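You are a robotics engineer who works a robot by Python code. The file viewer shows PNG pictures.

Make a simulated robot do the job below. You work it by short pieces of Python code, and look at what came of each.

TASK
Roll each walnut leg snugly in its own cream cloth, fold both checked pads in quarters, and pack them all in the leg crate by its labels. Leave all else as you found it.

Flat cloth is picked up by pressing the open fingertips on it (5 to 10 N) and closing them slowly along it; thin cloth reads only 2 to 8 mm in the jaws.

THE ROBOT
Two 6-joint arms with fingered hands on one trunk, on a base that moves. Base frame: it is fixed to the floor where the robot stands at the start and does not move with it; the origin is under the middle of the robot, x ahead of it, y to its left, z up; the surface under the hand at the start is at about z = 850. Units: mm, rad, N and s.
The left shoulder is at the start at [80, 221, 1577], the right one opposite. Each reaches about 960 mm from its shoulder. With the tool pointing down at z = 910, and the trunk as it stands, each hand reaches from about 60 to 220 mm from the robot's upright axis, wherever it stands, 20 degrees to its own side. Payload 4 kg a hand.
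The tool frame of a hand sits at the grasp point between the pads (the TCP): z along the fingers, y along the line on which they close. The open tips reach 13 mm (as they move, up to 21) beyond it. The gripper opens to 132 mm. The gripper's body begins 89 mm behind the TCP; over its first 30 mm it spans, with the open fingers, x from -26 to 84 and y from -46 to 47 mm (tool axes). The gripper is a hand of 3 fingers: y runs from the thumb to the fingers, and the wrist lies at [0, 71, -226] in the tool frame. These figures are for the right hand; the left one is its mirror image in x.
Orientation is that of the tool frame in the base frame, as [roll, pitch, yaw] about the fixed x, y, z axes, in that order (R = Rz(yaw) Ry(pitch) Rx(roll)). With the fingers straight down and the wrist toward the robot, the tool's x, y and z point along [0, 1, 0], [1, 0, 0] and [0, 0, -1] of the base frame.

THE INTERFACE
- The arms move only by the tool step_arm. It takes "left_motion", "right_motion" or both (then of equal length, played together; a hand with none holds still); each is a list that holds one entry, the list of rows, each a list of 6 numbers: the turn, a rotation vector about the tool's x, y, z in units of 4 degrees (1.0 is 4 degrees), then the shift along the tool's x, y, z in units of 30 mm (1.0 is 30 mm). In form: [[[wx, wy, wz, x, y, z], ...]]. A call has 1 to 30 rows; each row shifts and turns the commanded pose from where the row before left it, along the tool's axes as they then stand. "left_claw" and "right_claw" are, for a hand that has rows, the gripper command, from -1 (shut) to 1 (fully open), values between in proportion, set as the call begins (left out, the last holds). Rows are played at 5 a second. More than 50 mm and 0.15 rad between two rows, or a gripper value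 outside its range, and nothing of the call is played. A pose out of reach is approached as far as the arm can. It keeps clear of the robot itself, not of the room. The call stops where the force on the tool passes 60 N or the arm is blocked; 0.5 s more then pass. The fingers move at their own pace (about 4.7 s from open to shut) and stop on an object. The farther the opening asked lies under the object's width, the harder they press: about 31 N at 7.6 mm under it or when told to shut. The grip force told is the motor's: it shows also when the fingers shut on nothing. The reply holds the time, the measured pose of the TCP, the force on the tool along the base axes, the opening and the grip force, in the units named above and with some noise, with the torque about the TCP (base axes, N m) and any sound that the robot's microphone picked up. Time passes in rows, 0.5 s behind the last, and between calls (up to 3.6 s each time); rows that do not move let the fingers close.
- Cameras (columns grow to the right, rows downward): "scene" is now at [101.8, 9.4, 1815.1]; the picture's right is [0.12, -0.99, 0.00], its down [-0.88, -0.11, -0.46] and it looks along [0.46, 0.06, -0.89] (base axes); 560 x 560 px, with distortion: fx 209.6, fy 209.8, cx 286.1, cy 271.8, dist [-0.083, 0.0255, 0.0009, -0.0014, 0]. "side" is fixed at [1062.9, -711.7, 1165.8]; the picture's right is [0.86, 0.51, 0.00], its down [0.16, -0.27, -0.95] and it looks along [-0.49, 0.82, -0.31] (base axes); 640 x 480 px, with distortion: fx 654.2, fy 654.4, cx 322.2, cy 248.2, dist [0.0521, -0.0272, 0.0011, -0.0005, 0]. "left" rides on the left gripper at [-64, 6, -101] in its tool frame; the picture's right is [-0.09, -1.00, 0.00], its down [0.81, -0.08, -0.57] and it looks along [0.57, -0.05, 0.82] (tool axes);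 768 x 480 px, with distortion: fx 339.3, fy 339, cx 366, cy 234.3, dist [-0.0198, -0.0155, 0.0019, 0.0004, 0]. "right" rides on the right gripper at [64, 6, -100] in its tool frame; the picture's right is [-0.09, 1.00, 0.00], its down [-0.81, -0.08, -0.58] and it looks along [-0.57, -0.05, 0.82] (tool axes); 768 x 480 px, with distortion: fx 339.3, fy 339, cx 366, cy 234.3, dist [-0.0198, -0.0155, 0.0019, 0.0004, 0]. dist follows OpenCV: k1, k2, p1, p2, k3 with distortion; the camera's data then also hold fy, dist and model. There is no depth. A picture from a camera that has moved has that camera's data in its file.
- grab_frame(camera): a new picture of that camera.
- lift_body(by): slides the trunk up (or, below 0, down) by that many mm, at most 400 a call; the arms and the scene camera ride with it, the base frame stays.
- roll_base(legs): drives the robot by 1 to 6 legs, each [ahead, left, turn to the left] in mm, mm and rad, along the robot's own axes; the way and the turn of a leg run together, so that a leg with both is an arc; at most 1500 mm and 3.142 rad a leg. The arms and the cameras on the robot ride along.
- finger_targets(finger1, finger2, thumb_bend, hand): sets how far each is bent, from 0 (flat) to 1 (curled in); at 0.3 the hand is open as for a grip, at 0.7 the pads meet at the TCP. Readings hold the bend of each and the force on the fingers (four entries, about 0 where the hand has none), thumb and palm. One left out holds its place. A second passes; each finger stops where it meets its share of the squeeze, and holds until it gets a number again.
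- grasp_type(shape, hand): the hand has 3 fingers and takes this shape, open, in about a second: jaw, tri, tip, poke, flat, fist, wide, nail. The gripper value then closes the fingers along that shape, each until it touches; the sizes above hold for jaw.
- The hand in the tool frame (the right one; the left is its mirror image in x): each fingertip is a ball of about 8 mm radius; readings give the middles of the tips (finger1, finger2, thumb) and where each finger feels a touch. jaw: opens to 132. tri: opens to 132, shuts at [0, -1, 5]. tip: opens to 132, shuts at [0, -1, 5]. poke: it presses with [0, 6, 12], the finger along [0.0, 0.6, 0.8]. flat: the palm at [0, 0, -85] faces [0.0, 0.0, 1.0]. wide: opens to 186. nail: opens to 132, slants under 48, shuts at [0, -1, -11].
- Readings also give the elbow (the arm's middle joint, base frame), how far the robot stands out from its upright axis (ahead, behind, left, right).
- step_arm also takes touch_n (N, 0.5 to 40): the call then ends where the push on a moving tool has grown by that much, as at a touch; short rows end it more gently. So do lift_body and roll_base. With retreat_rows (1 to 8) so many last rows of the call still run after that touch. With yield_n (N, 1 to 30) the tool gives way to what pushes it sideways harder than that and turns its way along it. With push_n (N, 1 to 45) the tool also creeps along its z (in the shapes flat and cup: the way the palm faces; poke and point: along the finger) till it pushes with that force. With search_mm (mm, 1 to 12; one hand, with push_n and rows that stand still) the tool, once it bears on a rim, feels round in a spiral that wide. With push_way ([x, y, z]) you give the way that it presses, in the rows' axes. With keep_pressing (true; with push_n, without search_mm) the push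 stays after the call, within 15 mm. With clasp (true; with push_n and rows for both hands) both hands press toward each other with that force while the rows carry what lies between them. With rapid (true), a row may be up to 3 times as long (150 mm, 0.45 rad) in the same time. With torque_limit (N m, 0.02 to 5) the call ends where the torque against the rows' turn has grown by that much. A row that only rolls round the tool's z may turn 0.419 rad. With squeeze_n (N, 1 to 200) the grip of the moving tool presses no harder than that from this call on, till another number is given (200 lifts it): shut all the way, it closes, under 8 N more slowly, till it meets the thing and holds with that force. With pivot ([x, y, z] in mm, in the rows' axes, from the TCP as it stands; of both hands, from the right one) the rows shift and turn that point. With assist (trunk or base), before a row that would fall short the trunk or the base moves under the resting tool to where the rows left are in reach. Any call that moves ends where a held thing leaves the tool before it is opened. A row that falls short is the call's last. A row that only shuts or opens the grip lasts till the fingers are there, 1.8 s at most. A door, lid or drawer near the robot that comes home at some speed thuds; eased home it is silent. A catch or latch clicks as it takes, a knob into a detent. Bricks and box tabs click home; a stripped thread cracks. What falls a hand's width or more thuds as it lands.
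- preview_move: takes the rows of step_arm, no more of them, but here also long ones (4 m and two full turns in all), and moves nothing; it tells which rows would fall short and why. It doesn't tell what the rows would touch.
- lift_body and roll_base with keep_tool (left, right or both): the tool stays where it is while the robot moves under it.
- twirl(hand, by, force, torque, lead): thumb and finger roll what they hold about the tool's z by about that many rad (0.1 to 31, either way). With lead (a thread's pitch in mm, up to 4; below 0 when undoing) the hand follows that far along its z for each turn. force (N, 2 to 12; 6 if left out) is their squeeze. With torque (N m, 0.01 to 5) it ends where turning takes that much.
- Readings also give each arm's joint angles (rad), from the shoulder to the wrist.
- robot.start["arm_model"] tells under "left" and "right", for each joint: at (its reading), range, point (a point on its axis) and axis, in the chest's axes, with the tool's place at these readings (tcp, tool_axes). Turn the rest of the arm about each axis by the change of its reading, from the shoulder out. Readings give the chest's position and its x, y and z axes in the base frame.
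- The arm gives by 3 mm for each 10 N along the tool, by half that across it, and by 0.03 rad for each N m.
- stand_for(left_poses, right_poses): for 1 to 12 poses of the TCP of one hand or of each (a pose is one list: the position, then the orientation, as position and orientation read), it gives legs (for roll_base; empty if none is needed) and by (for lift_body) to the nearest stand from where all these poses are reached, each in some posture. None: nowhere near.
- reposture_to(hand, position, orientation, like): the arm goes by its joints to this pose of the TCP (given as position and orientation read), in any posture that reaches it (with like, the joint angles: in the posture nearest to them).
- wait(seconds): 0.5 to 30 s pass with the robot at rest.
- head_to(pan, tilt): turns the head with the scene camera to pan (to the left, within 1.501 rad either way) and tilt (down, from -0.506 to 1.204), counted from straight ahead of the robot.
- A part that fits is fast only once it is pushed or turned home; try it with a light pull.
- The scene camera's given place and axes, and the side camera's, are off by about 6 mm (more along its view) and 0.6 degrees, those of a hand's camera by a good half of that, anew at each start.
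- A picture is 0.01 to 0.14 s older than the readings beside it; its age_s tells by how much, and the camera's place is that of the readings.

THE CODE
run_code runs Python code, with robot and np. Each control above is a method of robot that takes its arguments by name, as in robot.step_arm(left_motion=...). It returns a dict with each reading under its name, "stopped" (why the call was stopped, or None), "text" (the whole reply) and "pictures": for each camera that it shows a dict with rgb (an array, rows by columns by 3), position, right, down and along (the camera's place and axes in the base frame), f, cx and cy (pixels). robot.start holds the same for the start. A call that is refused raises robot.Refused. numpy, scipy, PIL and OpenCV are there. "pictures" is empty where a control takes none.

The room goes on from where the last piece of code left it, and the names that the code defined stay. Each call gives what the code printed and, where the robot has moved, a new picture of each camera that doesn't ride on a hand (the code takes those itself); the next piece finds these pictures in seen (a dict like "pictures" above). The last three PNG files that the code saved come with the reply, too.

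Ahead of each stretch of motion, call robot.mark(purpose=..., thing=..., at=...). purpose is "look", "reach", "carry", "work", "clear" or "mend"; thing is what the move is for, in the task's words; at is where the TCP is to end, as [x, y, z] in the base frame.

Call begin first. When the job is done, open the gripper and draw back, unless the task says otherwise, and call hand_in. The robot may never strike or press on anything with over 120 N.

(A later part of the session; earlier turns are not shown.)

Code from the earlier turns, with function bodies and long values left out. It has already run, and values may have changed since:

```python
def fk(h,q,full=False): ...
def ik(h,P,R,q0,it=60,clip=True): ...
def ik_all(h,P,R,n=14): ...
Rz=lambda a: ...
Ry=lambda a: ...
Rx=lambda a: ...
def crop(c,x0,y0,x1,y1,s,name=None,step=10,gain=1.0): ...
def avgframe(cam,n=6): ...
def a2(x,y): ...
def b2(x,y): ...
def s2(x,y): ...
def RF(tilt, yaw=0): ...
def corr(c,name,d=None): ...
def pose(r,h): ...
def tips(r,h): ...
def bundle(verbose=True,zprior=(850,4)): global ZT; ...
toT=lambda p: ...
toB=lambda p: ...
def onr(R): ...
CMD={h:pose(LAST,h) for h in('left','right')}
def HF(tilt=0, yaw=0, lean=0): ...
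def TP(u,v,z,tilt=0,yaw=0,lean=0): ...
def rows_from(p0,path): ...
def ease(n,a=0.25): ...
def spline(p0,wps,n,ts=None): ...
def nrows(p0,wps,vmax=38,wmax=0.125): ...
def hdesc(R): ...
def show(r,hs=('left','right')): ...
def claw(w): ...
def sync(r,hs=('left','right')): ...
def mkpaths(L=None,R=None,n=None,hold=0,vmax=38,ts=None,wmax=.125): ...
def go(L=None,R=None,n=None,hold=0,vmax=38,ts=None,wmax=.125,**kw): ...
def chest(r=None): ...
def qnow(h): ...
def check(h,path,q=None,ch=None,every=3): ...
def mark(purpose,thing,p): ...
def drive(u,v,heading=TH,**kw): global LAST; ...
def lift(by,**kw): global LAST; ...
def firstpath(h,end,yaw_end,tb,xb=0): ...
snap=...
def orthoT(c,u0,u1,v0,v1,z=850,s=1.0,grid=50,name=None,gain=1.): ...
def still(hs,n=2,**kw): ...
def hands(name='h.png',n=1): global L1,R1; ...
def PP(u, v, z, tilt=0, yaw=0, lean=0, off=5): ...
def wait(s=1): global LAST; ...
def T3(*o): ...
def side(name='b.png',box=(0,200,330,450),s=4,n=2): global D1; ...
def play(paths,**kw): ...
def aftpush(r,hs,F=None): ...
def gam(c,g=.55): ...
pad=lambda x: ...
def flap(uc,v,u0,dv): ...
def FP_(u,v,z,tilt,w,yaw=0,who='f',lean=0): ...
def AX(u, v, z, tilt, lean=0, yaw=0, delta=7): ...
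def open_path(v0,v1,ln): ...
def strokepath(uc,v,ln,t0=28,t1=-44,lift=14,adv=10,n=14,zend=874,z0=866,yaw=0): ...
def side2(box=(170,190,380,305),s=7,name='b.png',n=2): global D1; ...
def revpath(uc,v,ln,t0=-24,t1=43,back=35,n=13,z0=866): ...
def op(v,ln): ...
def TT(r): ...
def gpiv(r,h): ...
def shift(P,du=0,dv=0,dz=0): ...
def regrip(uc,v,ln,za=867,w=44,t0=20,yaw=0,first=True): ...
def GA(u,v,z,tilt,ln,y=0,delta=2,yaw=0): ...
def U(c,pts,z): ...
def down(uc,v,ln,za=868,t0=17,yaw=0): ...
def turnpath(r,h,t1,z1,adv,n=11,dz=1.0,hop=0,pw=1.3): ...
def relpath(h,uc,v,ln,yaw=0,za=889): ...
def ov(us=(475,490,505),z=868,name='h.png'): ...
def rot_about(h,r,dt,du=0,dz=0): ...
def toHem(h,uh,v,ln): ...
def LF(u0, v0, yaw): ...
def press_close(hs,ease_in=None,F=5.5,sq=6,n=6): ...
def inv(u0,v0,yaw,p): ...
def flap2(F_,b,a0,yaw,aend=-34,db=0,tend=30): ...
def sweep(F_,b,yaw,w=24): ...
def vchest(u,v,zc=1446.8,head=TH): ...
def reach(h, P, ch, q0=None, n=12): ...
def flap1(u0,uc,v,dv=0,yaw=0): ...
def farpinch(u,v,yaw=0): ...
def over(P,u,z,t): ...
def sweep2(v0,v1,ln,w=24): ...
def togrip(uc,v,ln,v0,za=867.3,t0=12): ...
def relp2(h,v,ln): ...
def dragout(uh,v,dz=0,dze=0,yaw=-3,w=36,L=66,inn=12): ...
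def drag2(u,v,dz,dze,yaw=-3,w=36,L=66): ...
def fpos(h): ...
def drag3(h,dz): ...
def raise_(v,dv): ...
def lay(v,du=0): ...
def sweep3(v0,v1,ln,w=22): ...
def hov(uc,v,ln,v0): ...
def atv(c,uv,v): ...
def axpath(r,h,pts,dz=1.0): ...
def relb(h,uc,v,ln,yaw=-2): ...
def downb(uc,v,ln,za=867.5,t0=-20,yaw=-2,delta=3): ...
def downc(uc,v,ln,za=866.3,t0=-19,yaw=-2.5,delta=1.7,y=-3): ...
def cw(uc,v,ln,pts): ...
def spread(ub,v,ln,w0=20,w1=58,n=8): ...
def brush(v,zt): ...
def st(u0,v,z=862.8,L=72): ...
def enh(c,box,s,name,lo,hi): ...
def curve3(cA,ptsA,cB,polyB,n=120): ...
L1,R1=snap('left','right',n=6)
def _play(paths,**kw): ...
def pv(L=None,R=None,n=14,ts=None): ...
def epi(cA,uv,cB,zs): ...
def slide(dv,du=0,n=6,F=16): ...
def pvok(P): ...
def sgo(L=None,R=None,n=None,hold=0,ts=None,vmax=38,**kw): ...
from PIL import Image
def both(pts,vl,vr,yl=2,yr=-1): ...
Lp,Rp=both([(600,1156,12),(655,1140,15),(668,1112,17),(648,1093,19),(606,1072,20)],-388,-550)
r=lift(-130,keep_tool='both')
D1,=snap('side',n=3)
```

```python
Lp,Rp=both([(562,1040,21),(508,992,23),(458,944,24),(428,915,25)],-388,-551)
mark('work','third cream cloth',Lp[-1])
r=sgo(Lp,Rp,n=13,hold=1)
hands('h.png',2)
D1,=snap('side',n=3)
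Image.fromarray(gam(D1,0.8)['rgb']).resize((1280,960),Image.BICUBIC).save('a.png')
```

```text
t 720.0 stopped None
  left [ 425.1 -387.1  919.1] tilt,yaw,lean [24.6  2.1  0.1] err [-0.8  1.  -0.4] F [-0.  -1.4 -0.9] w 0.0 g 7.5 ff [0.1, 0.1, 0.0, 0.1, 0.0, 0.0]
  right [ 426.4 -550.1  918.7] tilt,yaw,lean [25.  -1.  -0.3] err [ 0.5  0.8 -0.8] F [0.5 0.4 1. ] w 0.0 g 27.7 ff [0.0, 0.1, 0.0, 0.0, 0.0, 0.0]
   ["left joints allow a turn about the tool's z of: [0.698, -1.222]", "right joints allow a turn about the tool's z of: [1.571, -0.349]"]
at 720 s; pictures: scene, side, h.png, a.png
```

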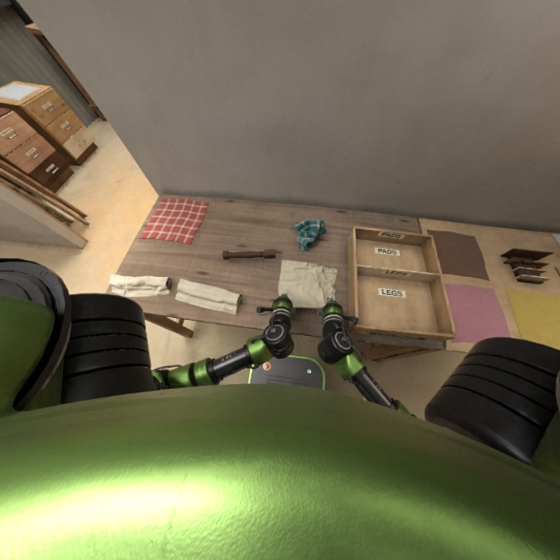

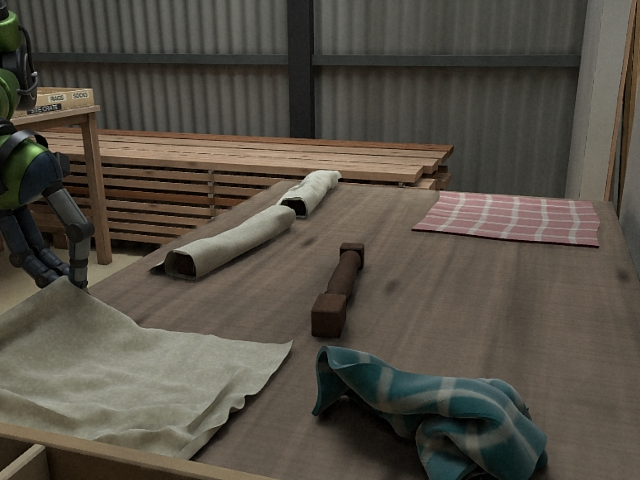

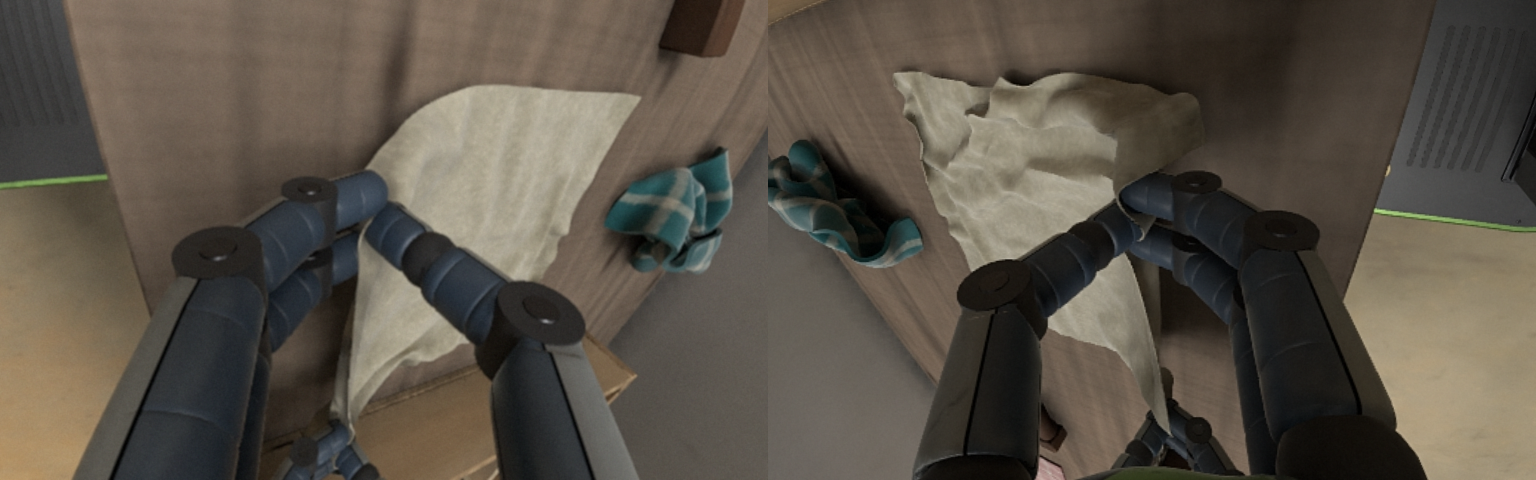

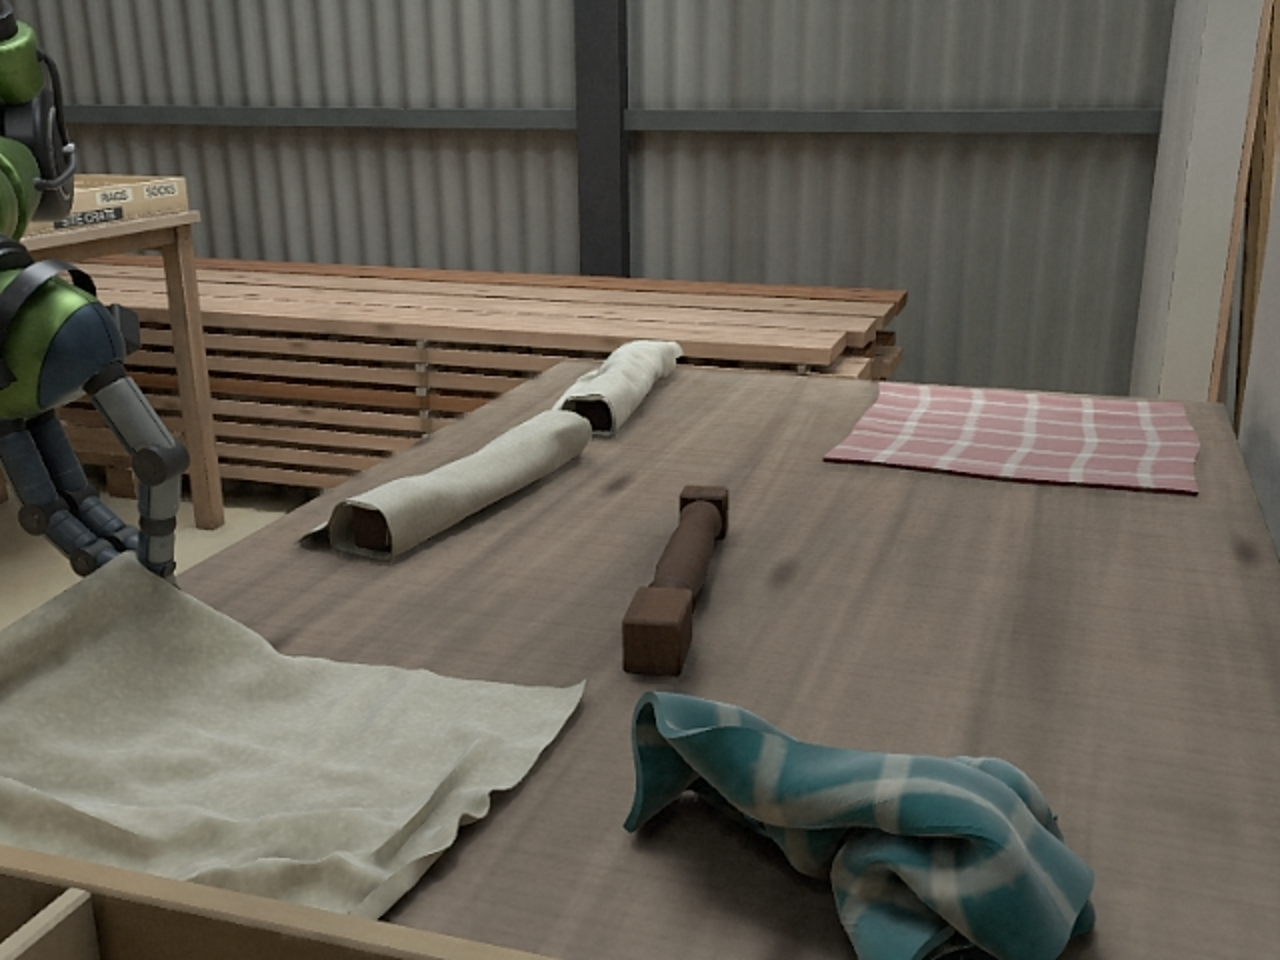

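```python
S1,=snap('scene',n=4)
orthoT(S1,330,760,-680,-60,852,2.0,50,'a.png')
crop(gam(R1,0.75),100,40,470,330,3.2,'b.png')
print('L far corner',U(L1,[(641,97)],853),U(D1,[(292.5,341)],855),T3((L1,(641,97)),(D1,(292.5,341))))
print('L edge',U(L1,[(470,86),(520,88),(580,92)],853))
print('R far',U(R1,[(893-768,74),(915-768,72),(985-768,86),(1070-768,73),(1150-768,87)],855))
```

```text
L far corner [[679.0, -348.5, 853.0]] [[654.3, -342.0, 855.0]] (array([ 658.3, -348.3,  860.9]), array([2.5, 2.5]))
L edge [[510.3, -350.6, 853.0], [547.9, -349.7, 853.0], [603.8, -349.2, 853.0]]
R far [[644.0, -598.3, 855.0], [618.1, -598.2, 855.0], [555.9, -586.9, 855.0], [490.7, -591.7, 855.0], [445.5, -583.8, 855.0]]
at 720 s; pictures: a.png, b.png
```

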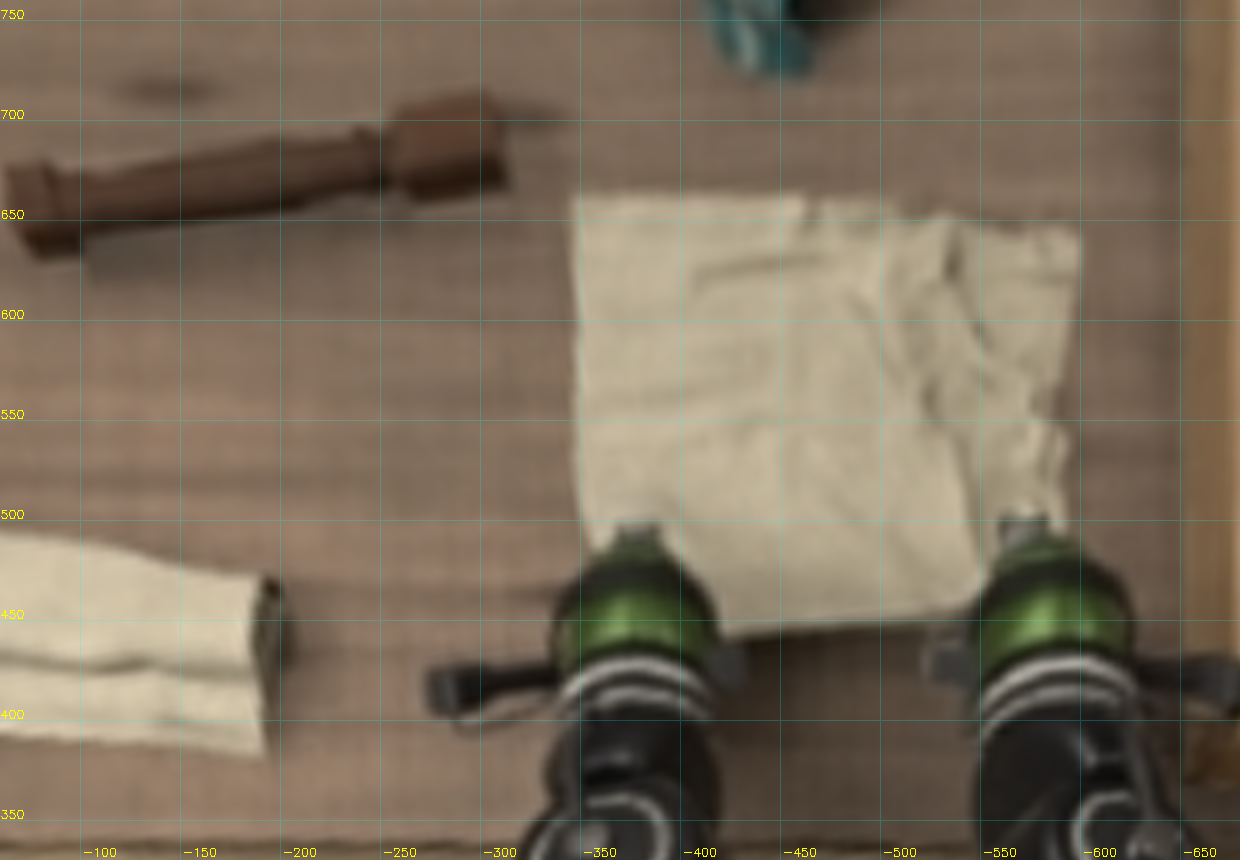

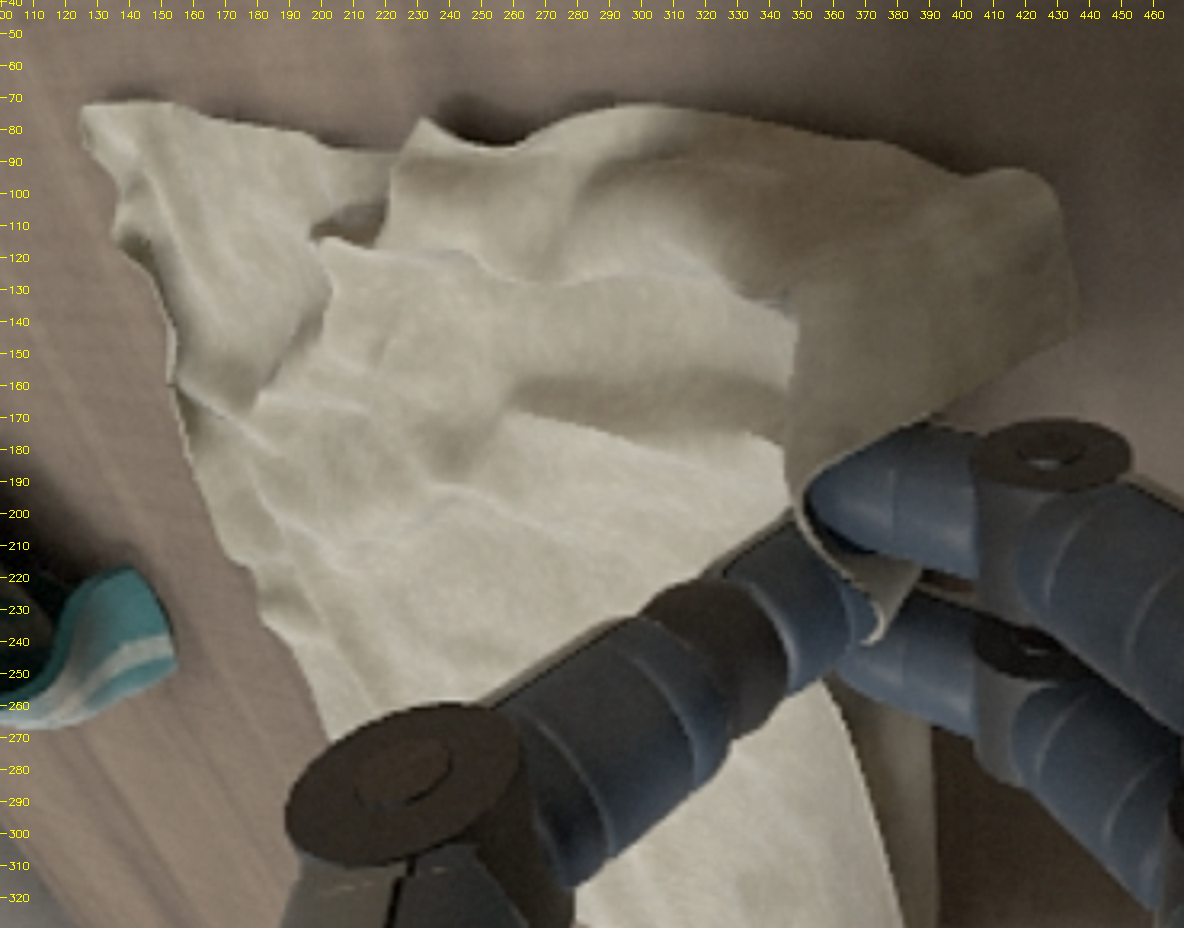

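```python
mark('work','third cream cloth',PP(426,-567,912,25,-1))
r=go(PP(427,-382,914,25,2),None,n=2,squeeze_n=14)
r=go(None,PP(427,-552,914,25,-1),n=2,squeeze_n=2.5)
r=go(PP(426,-366,912,25,2),PP(426,-566,912,25,-1),n=7,hold=1,touch_n=10)
hands('h.png',2)
crop(gam(R1,0.75),250,40,520,330,3.5,'b.png')
```

```text
t 720.8 stopped None
  left [ 424.3 -382.   918.7] tilt,yaw,lean [24.7  2.  -0. ] err [-0.6  0.1  0.2] F [ 0.1 -4.2 -1.2] w 0.0 g 13.8 ff [0.1, 0.0, 0.0, 0.0, 0.0, 0.0]
   ["left joints allow a turn about the tool's z of: [0.698, -1.222]"]
t 721.8 stopped None
  right [ 425.4 -550.2  918. ] tilt,yaw,lean [25.  -1.  -0.1] err [ 0.5  1.8 -0.5] F [-0.3  3.2  2.3] w 0.0 g 3.4 ff [0.0, 0.0, 0.0, 0.1, 0.0, 0.1]
   ["right joints allow a turn about the tool's z of: [1.571, -0.349]"]
t 723.8 stopped None
  left [ 423.  -366.1  916.3] tilt,yaw,lean [24.7  2.  -0. ] err [-0.9 -0.  -0.2] F [-0.4 -4.5 -0.9] w 0.0 g 13.8 ff [0.1, 0.0, 0.0, 0.1, 0.1, 0.0]
  right [ 424.4 -564.2  915.8] tilt,yaw,lean [25.  -0.9 -0.2] err [ 0.5  1.7 -0.7] F [0.4 3.5 1.4] w 0.0 g 2.2 ff [0.1, 0.0, 0.1, 0.0, 0.0, 0.0]
   ["left joints allow a turn about the tool's z of: [0.698, -1.396]", "right joints allow a turn about the tool's z of: [1.745, -0.349]"]
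at 724 s; pictures: scene, side, h.png, b.png
```

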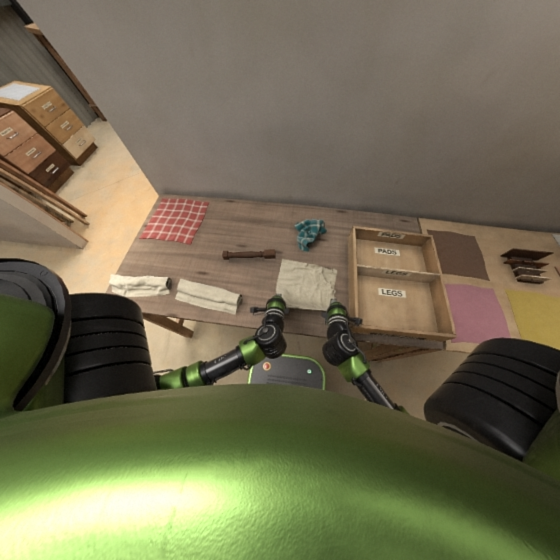

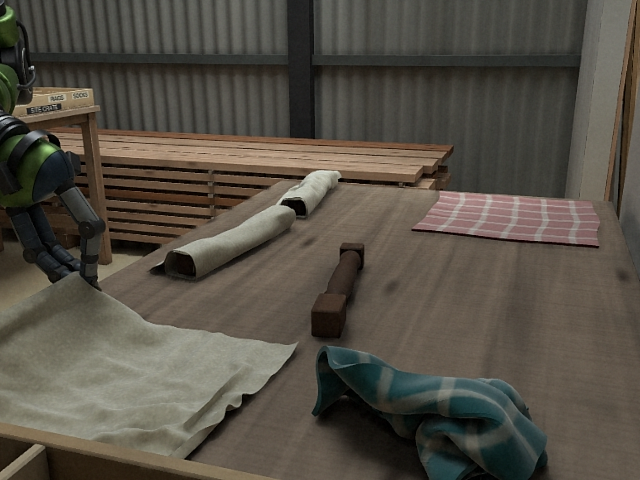

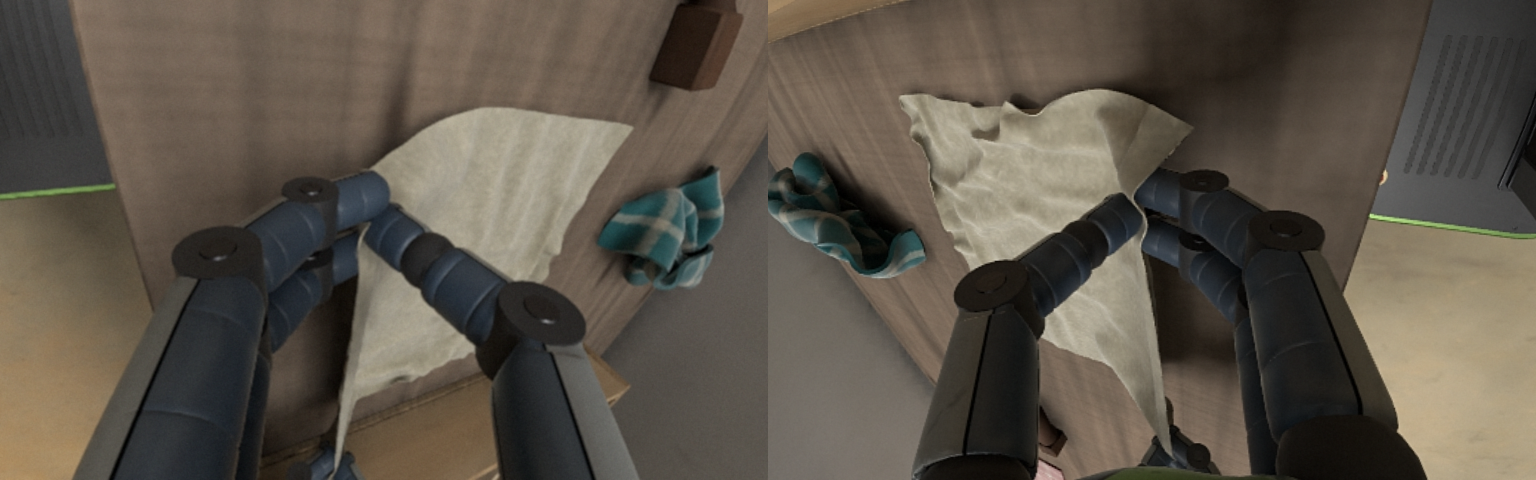

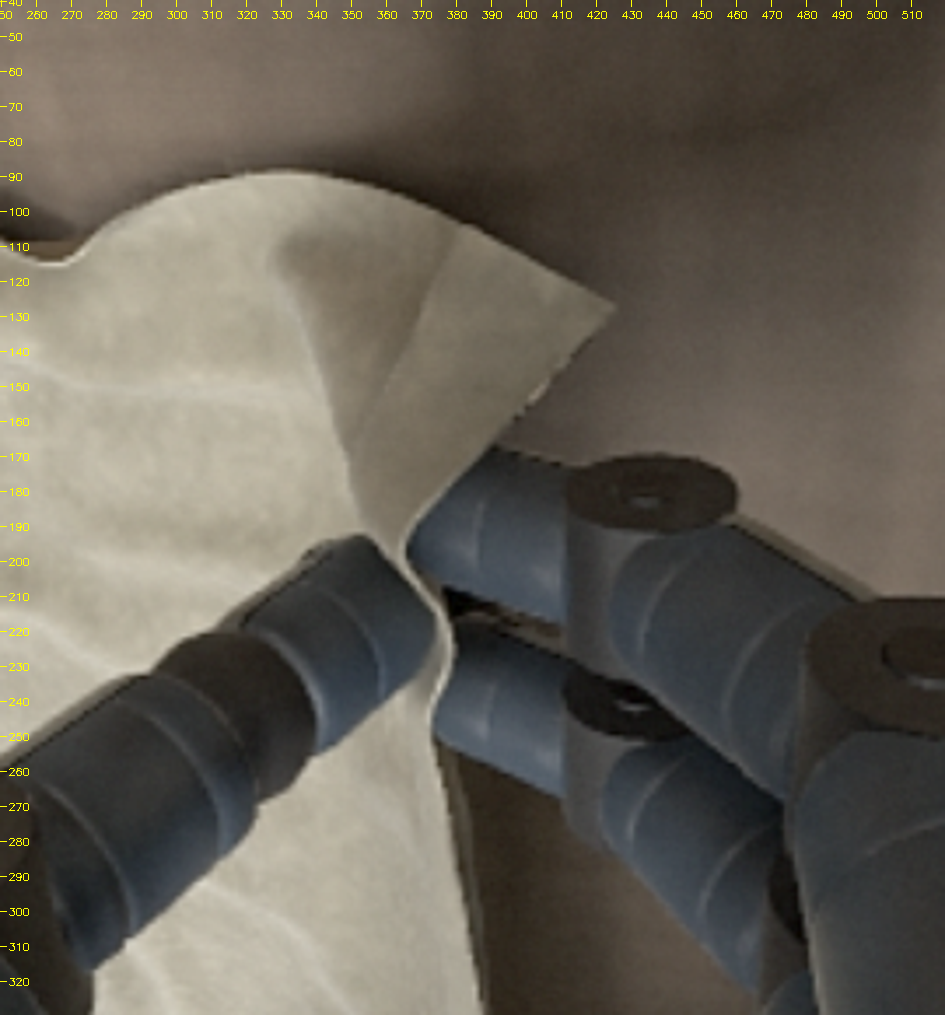

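```python
D1,S1=snap('side','scene',n=4)
crop(gam(L1,0.6),630,0,768,110,7,'a.png')
crop(gam(D1,0.6),295,235,385,345,9,'b.png')
orthoT(S1,600,740,-360,-30,880,3.5,20,'c.png',gain=1.3)
```

```text
at 724 s; pictures: a.png, b.png, c.png
```

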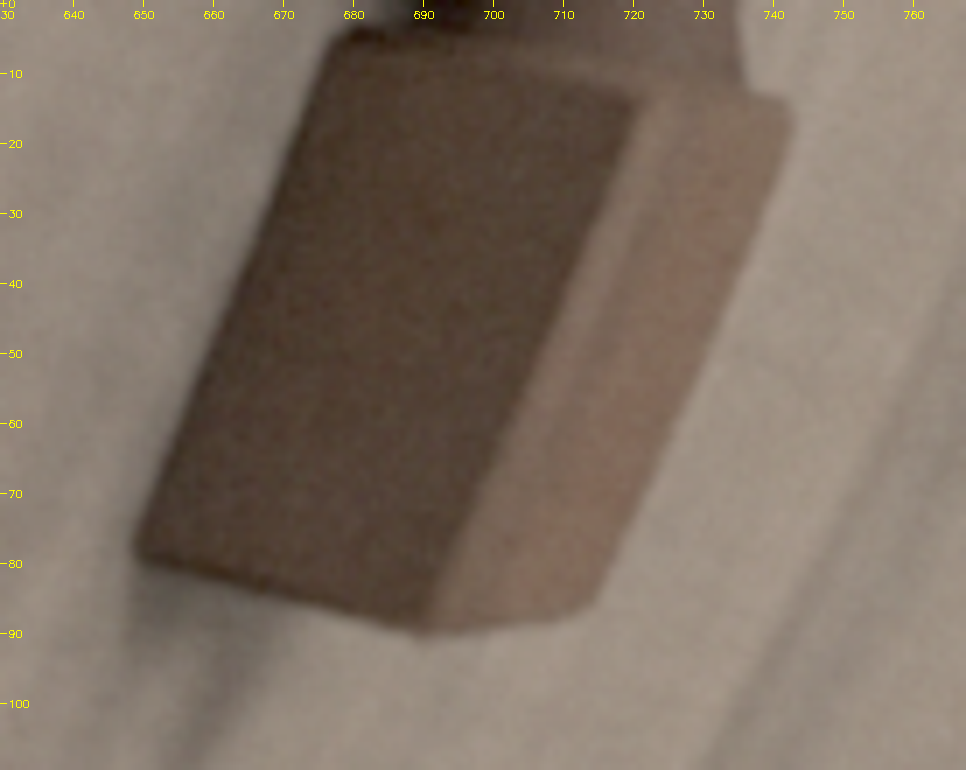

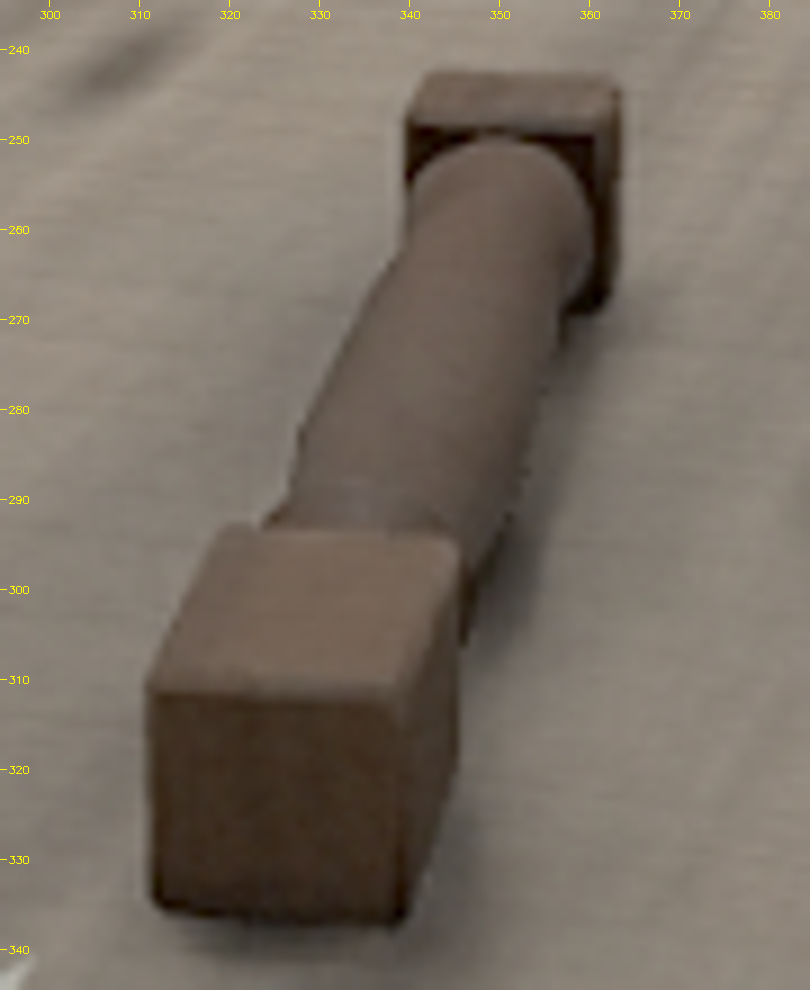

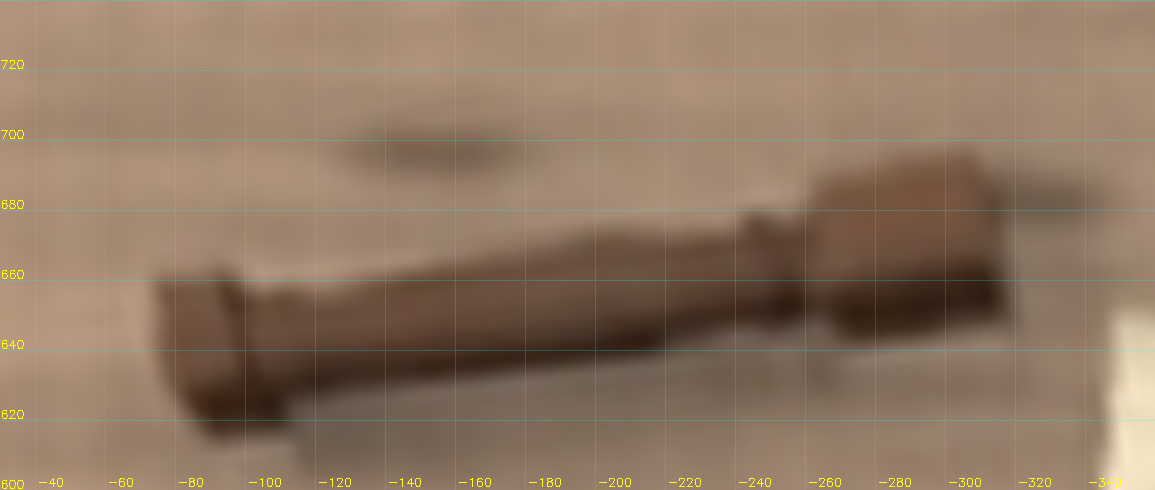

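```python
print('L top',U(L1,[(690,91),(715,87),(722,12),(743,13)],880)); print('L bottom',U(L1,[(648,79),(677,5)],850))
print('D top',U(D1,[(310.5,311),(339.5,312),(318.5,292.5),(346,293.5),(341.5,242.3),(363.5,243),(339.3,248.5),(361,249.3)],880))
print('D bottom',U(D1,[(311,336),(339.5,337.5),(362,269)],850))
print('cloth L',U(L1,[(633,127),(590,120),(540,111),(495,107)],853))
print('cloth R',U(R1,[(900-768,96),(950-768,100),(1000-768,105),(1040-768,113)],854))
```

```text
L top [[674.4, -315.2, 880.0], [710.1, -309.5, 880.0], [665.0, -266.3, 880.0], [698.3, -259.6, 880.0]]
L bottom [[674.5, -314.7, 850.0], [667.3, -266.5, 850.0]]
D top [[666.0, -316.8, 880.0], [696.3, -310.4, 880.0], [657.7, -264.6, 880.0], [688.7, -258.5, 880.0], [629.8, -76.2, 880.0], [660.5, -70.6, 880.0], [634.8, -104.0, 880.0], [664.3, -98.9, 880.0]]
D bottom [[665.6, -315.4, 850.0], [696.2, -309.9, 850.0], [665.0, -95.0, 850.0]]
cloth L [[681.9, -349.9, 853.0], [621.7, -345.5, 853.0], [566.7, -340.7, 853.0], [528.0, -339.3, 853.0]]
cloth R [[642.7, -597.0, 854.0], [589.0, -593.2, 854.0], [544.6, -589.6, 854.0], [514.5, -584.9, 854.0]]
at 724 s; pictures: none, as the robot has not moved
```

```python
mark('work','third cream cloth',PP(397,-563,880,24,-1))
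r=sgo([PP(410,-367,896,25,2),PP(396,-367,879,25,2)],[PP(410,-563,896,24,-1),PP(396,-563,881,22,-1)],n=5,squeeze_n=14)
Lp=[PP(395,-362,880,25,2),PP(394,-335,888,24,3),TP(450,-290,925,18,5),TP(570,-230,930,10,8),TP(659,-193,912,6,8.5)]
pv(Lp,None,n=18,ts=None)
```

```text
t 725.4 stopped None
  left [ 392.8 -366.7  883.1] tilt,yaw,lean [24.7  2.1  0.1] err [-1.   0.4 -0.4] F [-0.  -2.4 -0.9] w 0.0 g 13.7 ff [0.1, 0.1, 0.1, 0.0, 0.0, 0.1]
  right [ 394.3 -562.4  884.5] tilt,yaw,lean [22.4 -0.9 -0.1] err [ 0.2  0.5 -1.1] F [0.1 1.  1.6] w 0.0 g 14.1 ff [0.0, 0.1, 0.1, 0.0, 0.0, 0.0]
   ["left joints allow a turn about the tool's z of: [0.698, -1.396]", "right joints allow a turn about the tool's z of: [1.745, -0.349]"]
   ['every row is in reach']
at 725 s; pictures: scene, side
```

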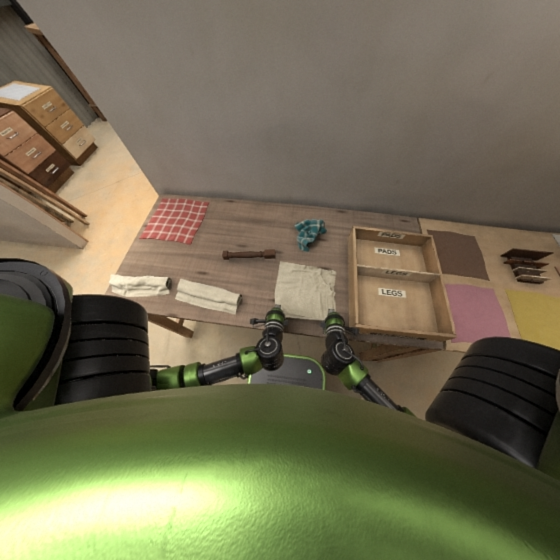

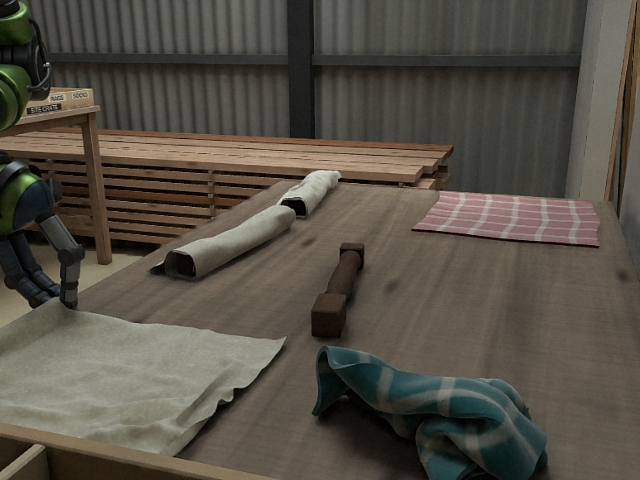

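```python
mark('reach','third walnut leg',Lp[-1])
P0=CMD['left']
path=[P0]*3+spline(P0,[PP(394,-345,882,25,2),PP(404,-318,900,23,3),TP(470,-280,928,17,5),TP(580,-225,930,10,8),TP(659,-193,912,6,8.5)],16)+[TP(659,-193,912,6,8.5)]
r=play({'left':path},lw=44)
hands('h.png',2)
```

```text
t 730.5 stopped None
  left [ 659.2 -192.3  910.2] tilt,yaw,lean [ 6.1  8.2 -0.3] err [ 0.2  0.7 -1.8] F [-0.4 -0.5 -0.2] w 43.2 g 0.1 ff [0.0, 0.0, 0.1, 0.0, 0.0, 0.0]
   ["left joints allow a turn about the tool's z of: [0.0, -1.92]"]
at 731 s; pictures: scene, side, h.png
```

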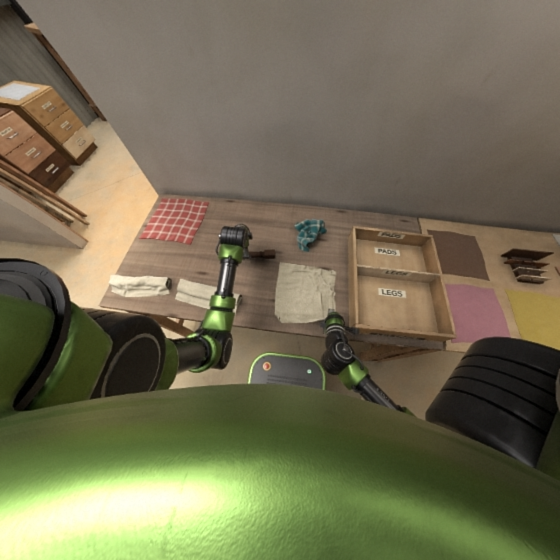

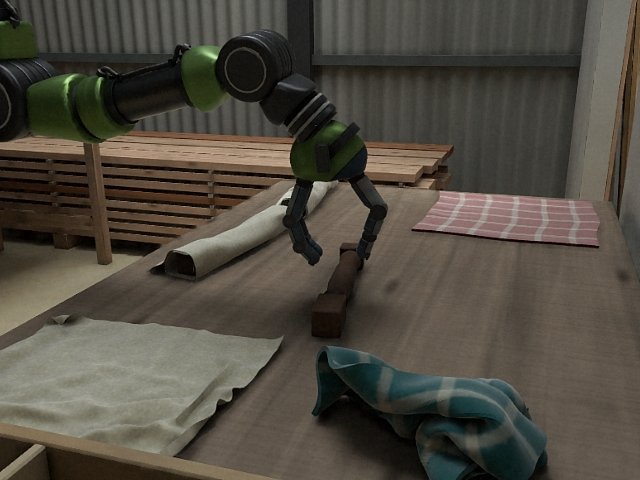

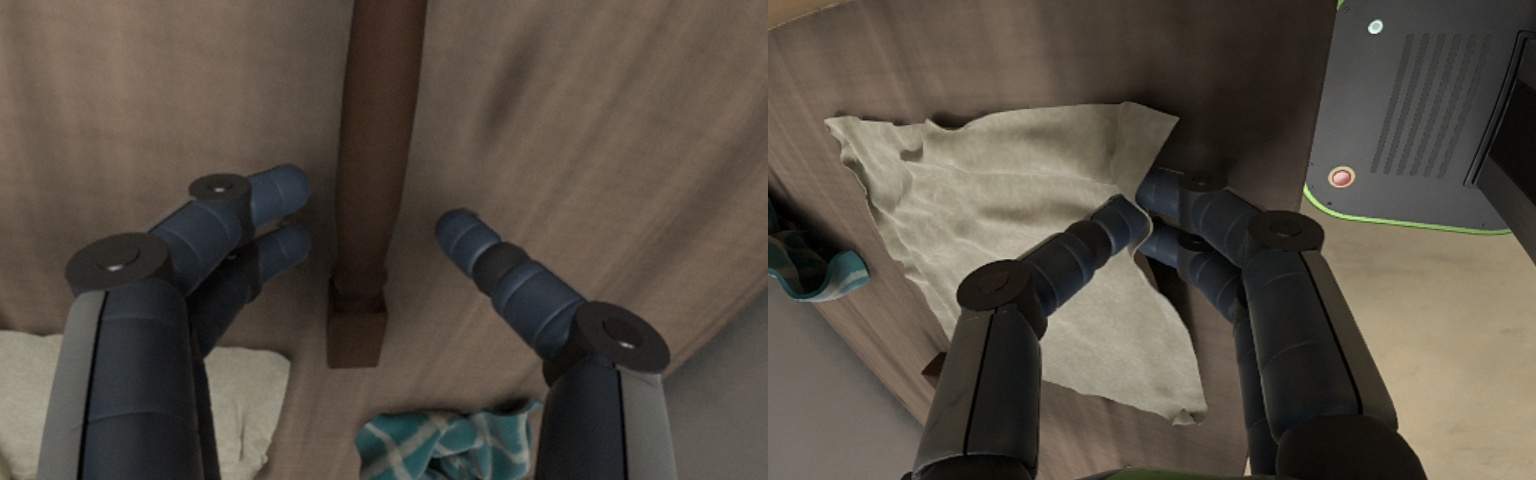

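```python
print('mid',U(L1,[((352+427)/2,2),((343+415)/2,100),((336+402)/2,200),((335+388)/2,265)],865))
print('end top',U(L1,[(327,367),(378,367),(327,313),(386,313)],880))
S1,D1=snap('scene','side',n=4)
orthoT(S1,330,700,-660,-300,853,2.8,20,'a.png')
print('cloth L cam',U(L1,[(290,355),(200,345),(60,335),(0,331),(265,478)],853))
print('cloth R cam',U(R1,[(826-768,120),(900-768,124),(960-768,126),(1050-768,107),(1120-768,102)],854))
crop(gam(D1,0.8),0,290,160,380,7,'b.png')
```

```text
mid [[654.7, -126.5, 865.0], [659.8, -159.4, 865.0], [667.1, -204.8, 865.0], [673.1, -245.0, 865.0]]
end top [[666.6, -317.2, 880.0], [699.1, -314.7, 880.0], [658.0, -268.5, 880.0], [690.2, -264.6, 880.0]]
cloth L cam [[645.2, -345.4, 853.0], [584.7, -340.2, 853.0], [499.8, -340.7, 853.0], [463.0, -342.7, 853.0], [642.8, -568.4, 853.0]]
cloth R cam [[637.4, -591.6, 854.0], [557.6, -588.2, 854.0], [508.0, -587.1, 854.0], [446.7, -596.2, 854.0], [411.7, -597.9, 854.0]]
at 731 s; pictures: a.png, b.png
```

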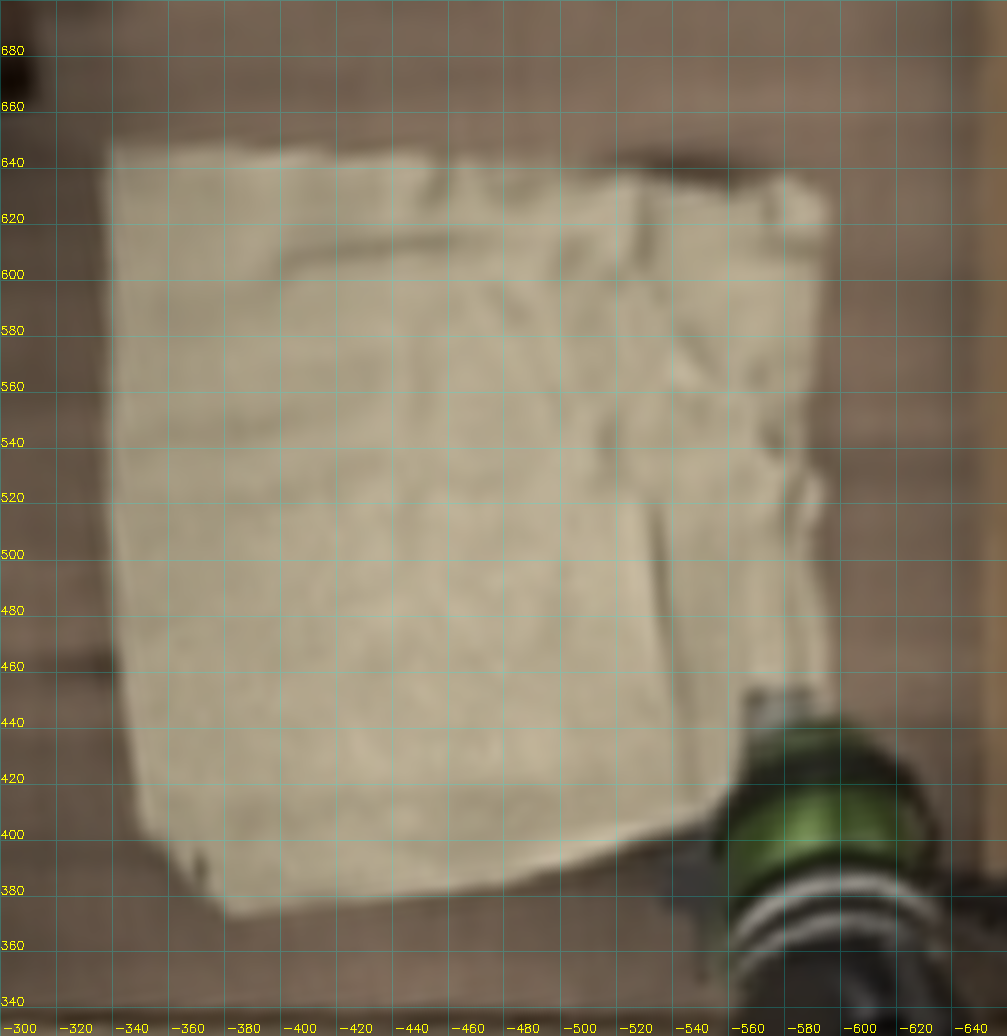

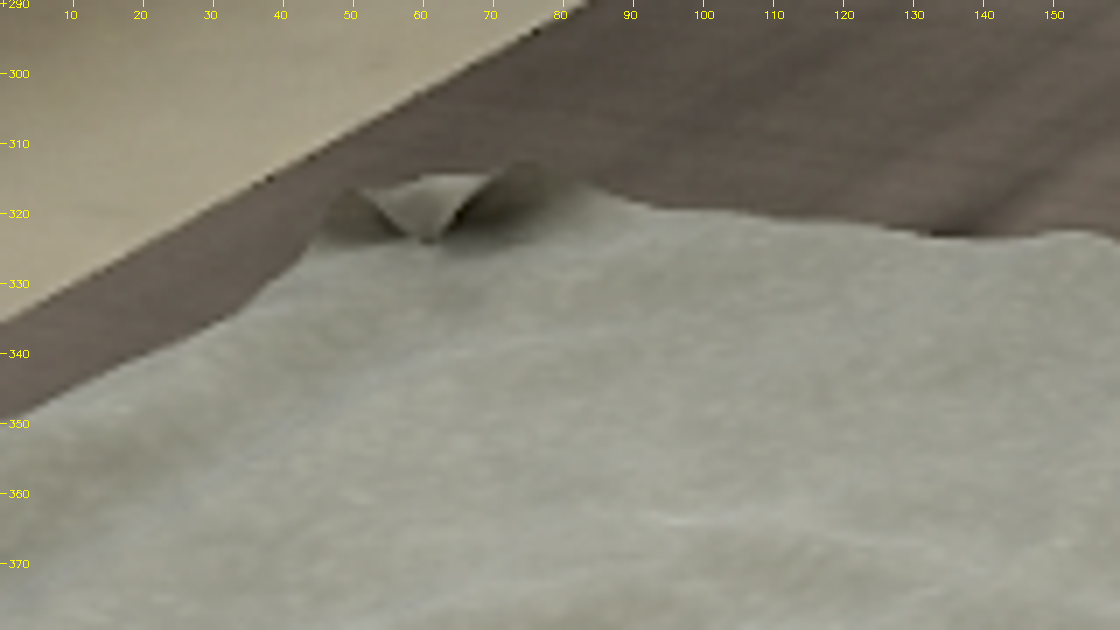

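```python
G=TP(664,-197,871,5,8.8)
mark('reach','third walnut leg',G)
r=sgo([TP(662,-195,890,6,8.8),G],None,n=5)
if not r['stopped']:
    r=play({'left':[CMD['left']]*4},lw=0,squeeze_n=14)
    TT(r)
```

```text
t 732.0 stopped None
  left [ 664.4 -196.8  869.6] tilt,yaw,lean [ 4.9  8.6 -0.1] err [ 0.4  0.2 -1.4] F [-0.2 -0.5  0.3] w 43.2 g 0.1 ff [0.0, 0.1, 0.1, 0.0, 0.0, 0.0]
   ["left joints allow a turn about the tool's z of: [0.0, -2.094]"]
t 733.7 stopped None
  left [ 664.4 -196.6  869.5] tilt,yaw,lean [ 4.9  8.6 -0.2] err [ 0.4  0.4 -1.5] F [ 0.2 -0.4  0.2] w 26.0 g 13.7 ff [6.4, 7.4, 0.0, 0.1, 14.0, 0.0]
   ['left_mean force: [0.11, -0.34, 0.3]', 'left_touch: [[-11.4, 14.2, 5.8], [11.6, 15.5, 5.0], [-0.7, -15.6, 2.8]]', 'right_mean force: [0.14, -1.24, 0.97]', "left joints allow a turn about the tool's z of: [0.0, -2.094]"]
   tips left [[643.4, -187.8, 863.2], [647.0, -211.1, 863.0], [685.3, -192.9, 868.1]] gap 40.9
   tips right [[392.5, -574.6, 877.0], [392.7, -550.4, 877.2], [400.8, -561.9, 883.6]] gap 10.1
at 734 s; pictures: scene, side
```

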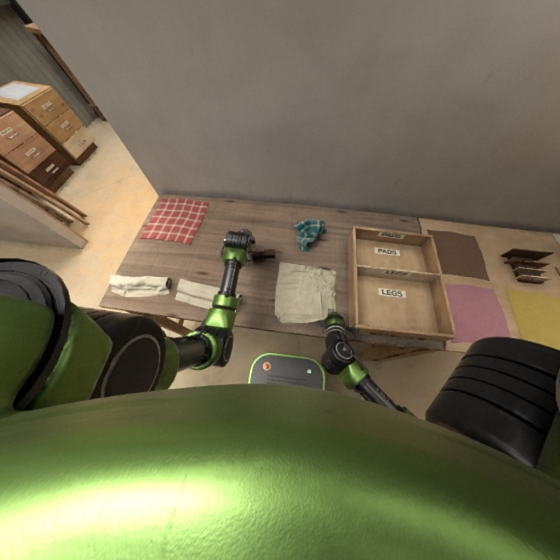

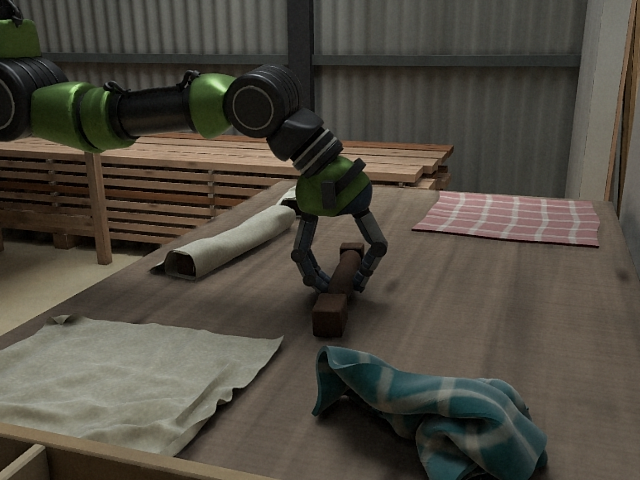

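```python
Lp=[TP(660,-202,888,5,8.8),TP(610,-290,905,5,6),TP(520,-430,903,5,1),TP(492,-465,886,5,-1)]
mark('carry','third walnut leg',TP(492,-465,872,5,-1))
r=sgo(Lp,None,n=16,hold=1)
TT(r)
hands('h.png',2)
```

```text
t 737.4 stopped None
  left [ 491.9 -464.8  885.2] tilt,yaw,lean [ 4.9 -1.1 -0.1] err [-0.1  0.2 -0.8] F [-0.2 -0.3 -1.8] w 24.7 g 14.3 ff [6.0, 7.2, 0.0, 0.0, 13.1, 0.0]
   ['left_touch: [[-11.1, 13.7, 4.9], [12.2, 13.5, 6.2], [-0.2, -15.2, 3.2]]', "left joints allow a turn about the tool's z of: [0.524, -1.222]"]
   tips left [[472.7, -452.5, 878.9], [472.4, -476.1, 878.6], [513.3, -465.6, 882.8]] gap 41.0
   tips right [[392.1, -575.0, 877.1], [392.3, -550.8, 877.3], [400.4, -562.3, 883.7]] gap 10.1
at 737 s; pictures: scene, side, h.png
```

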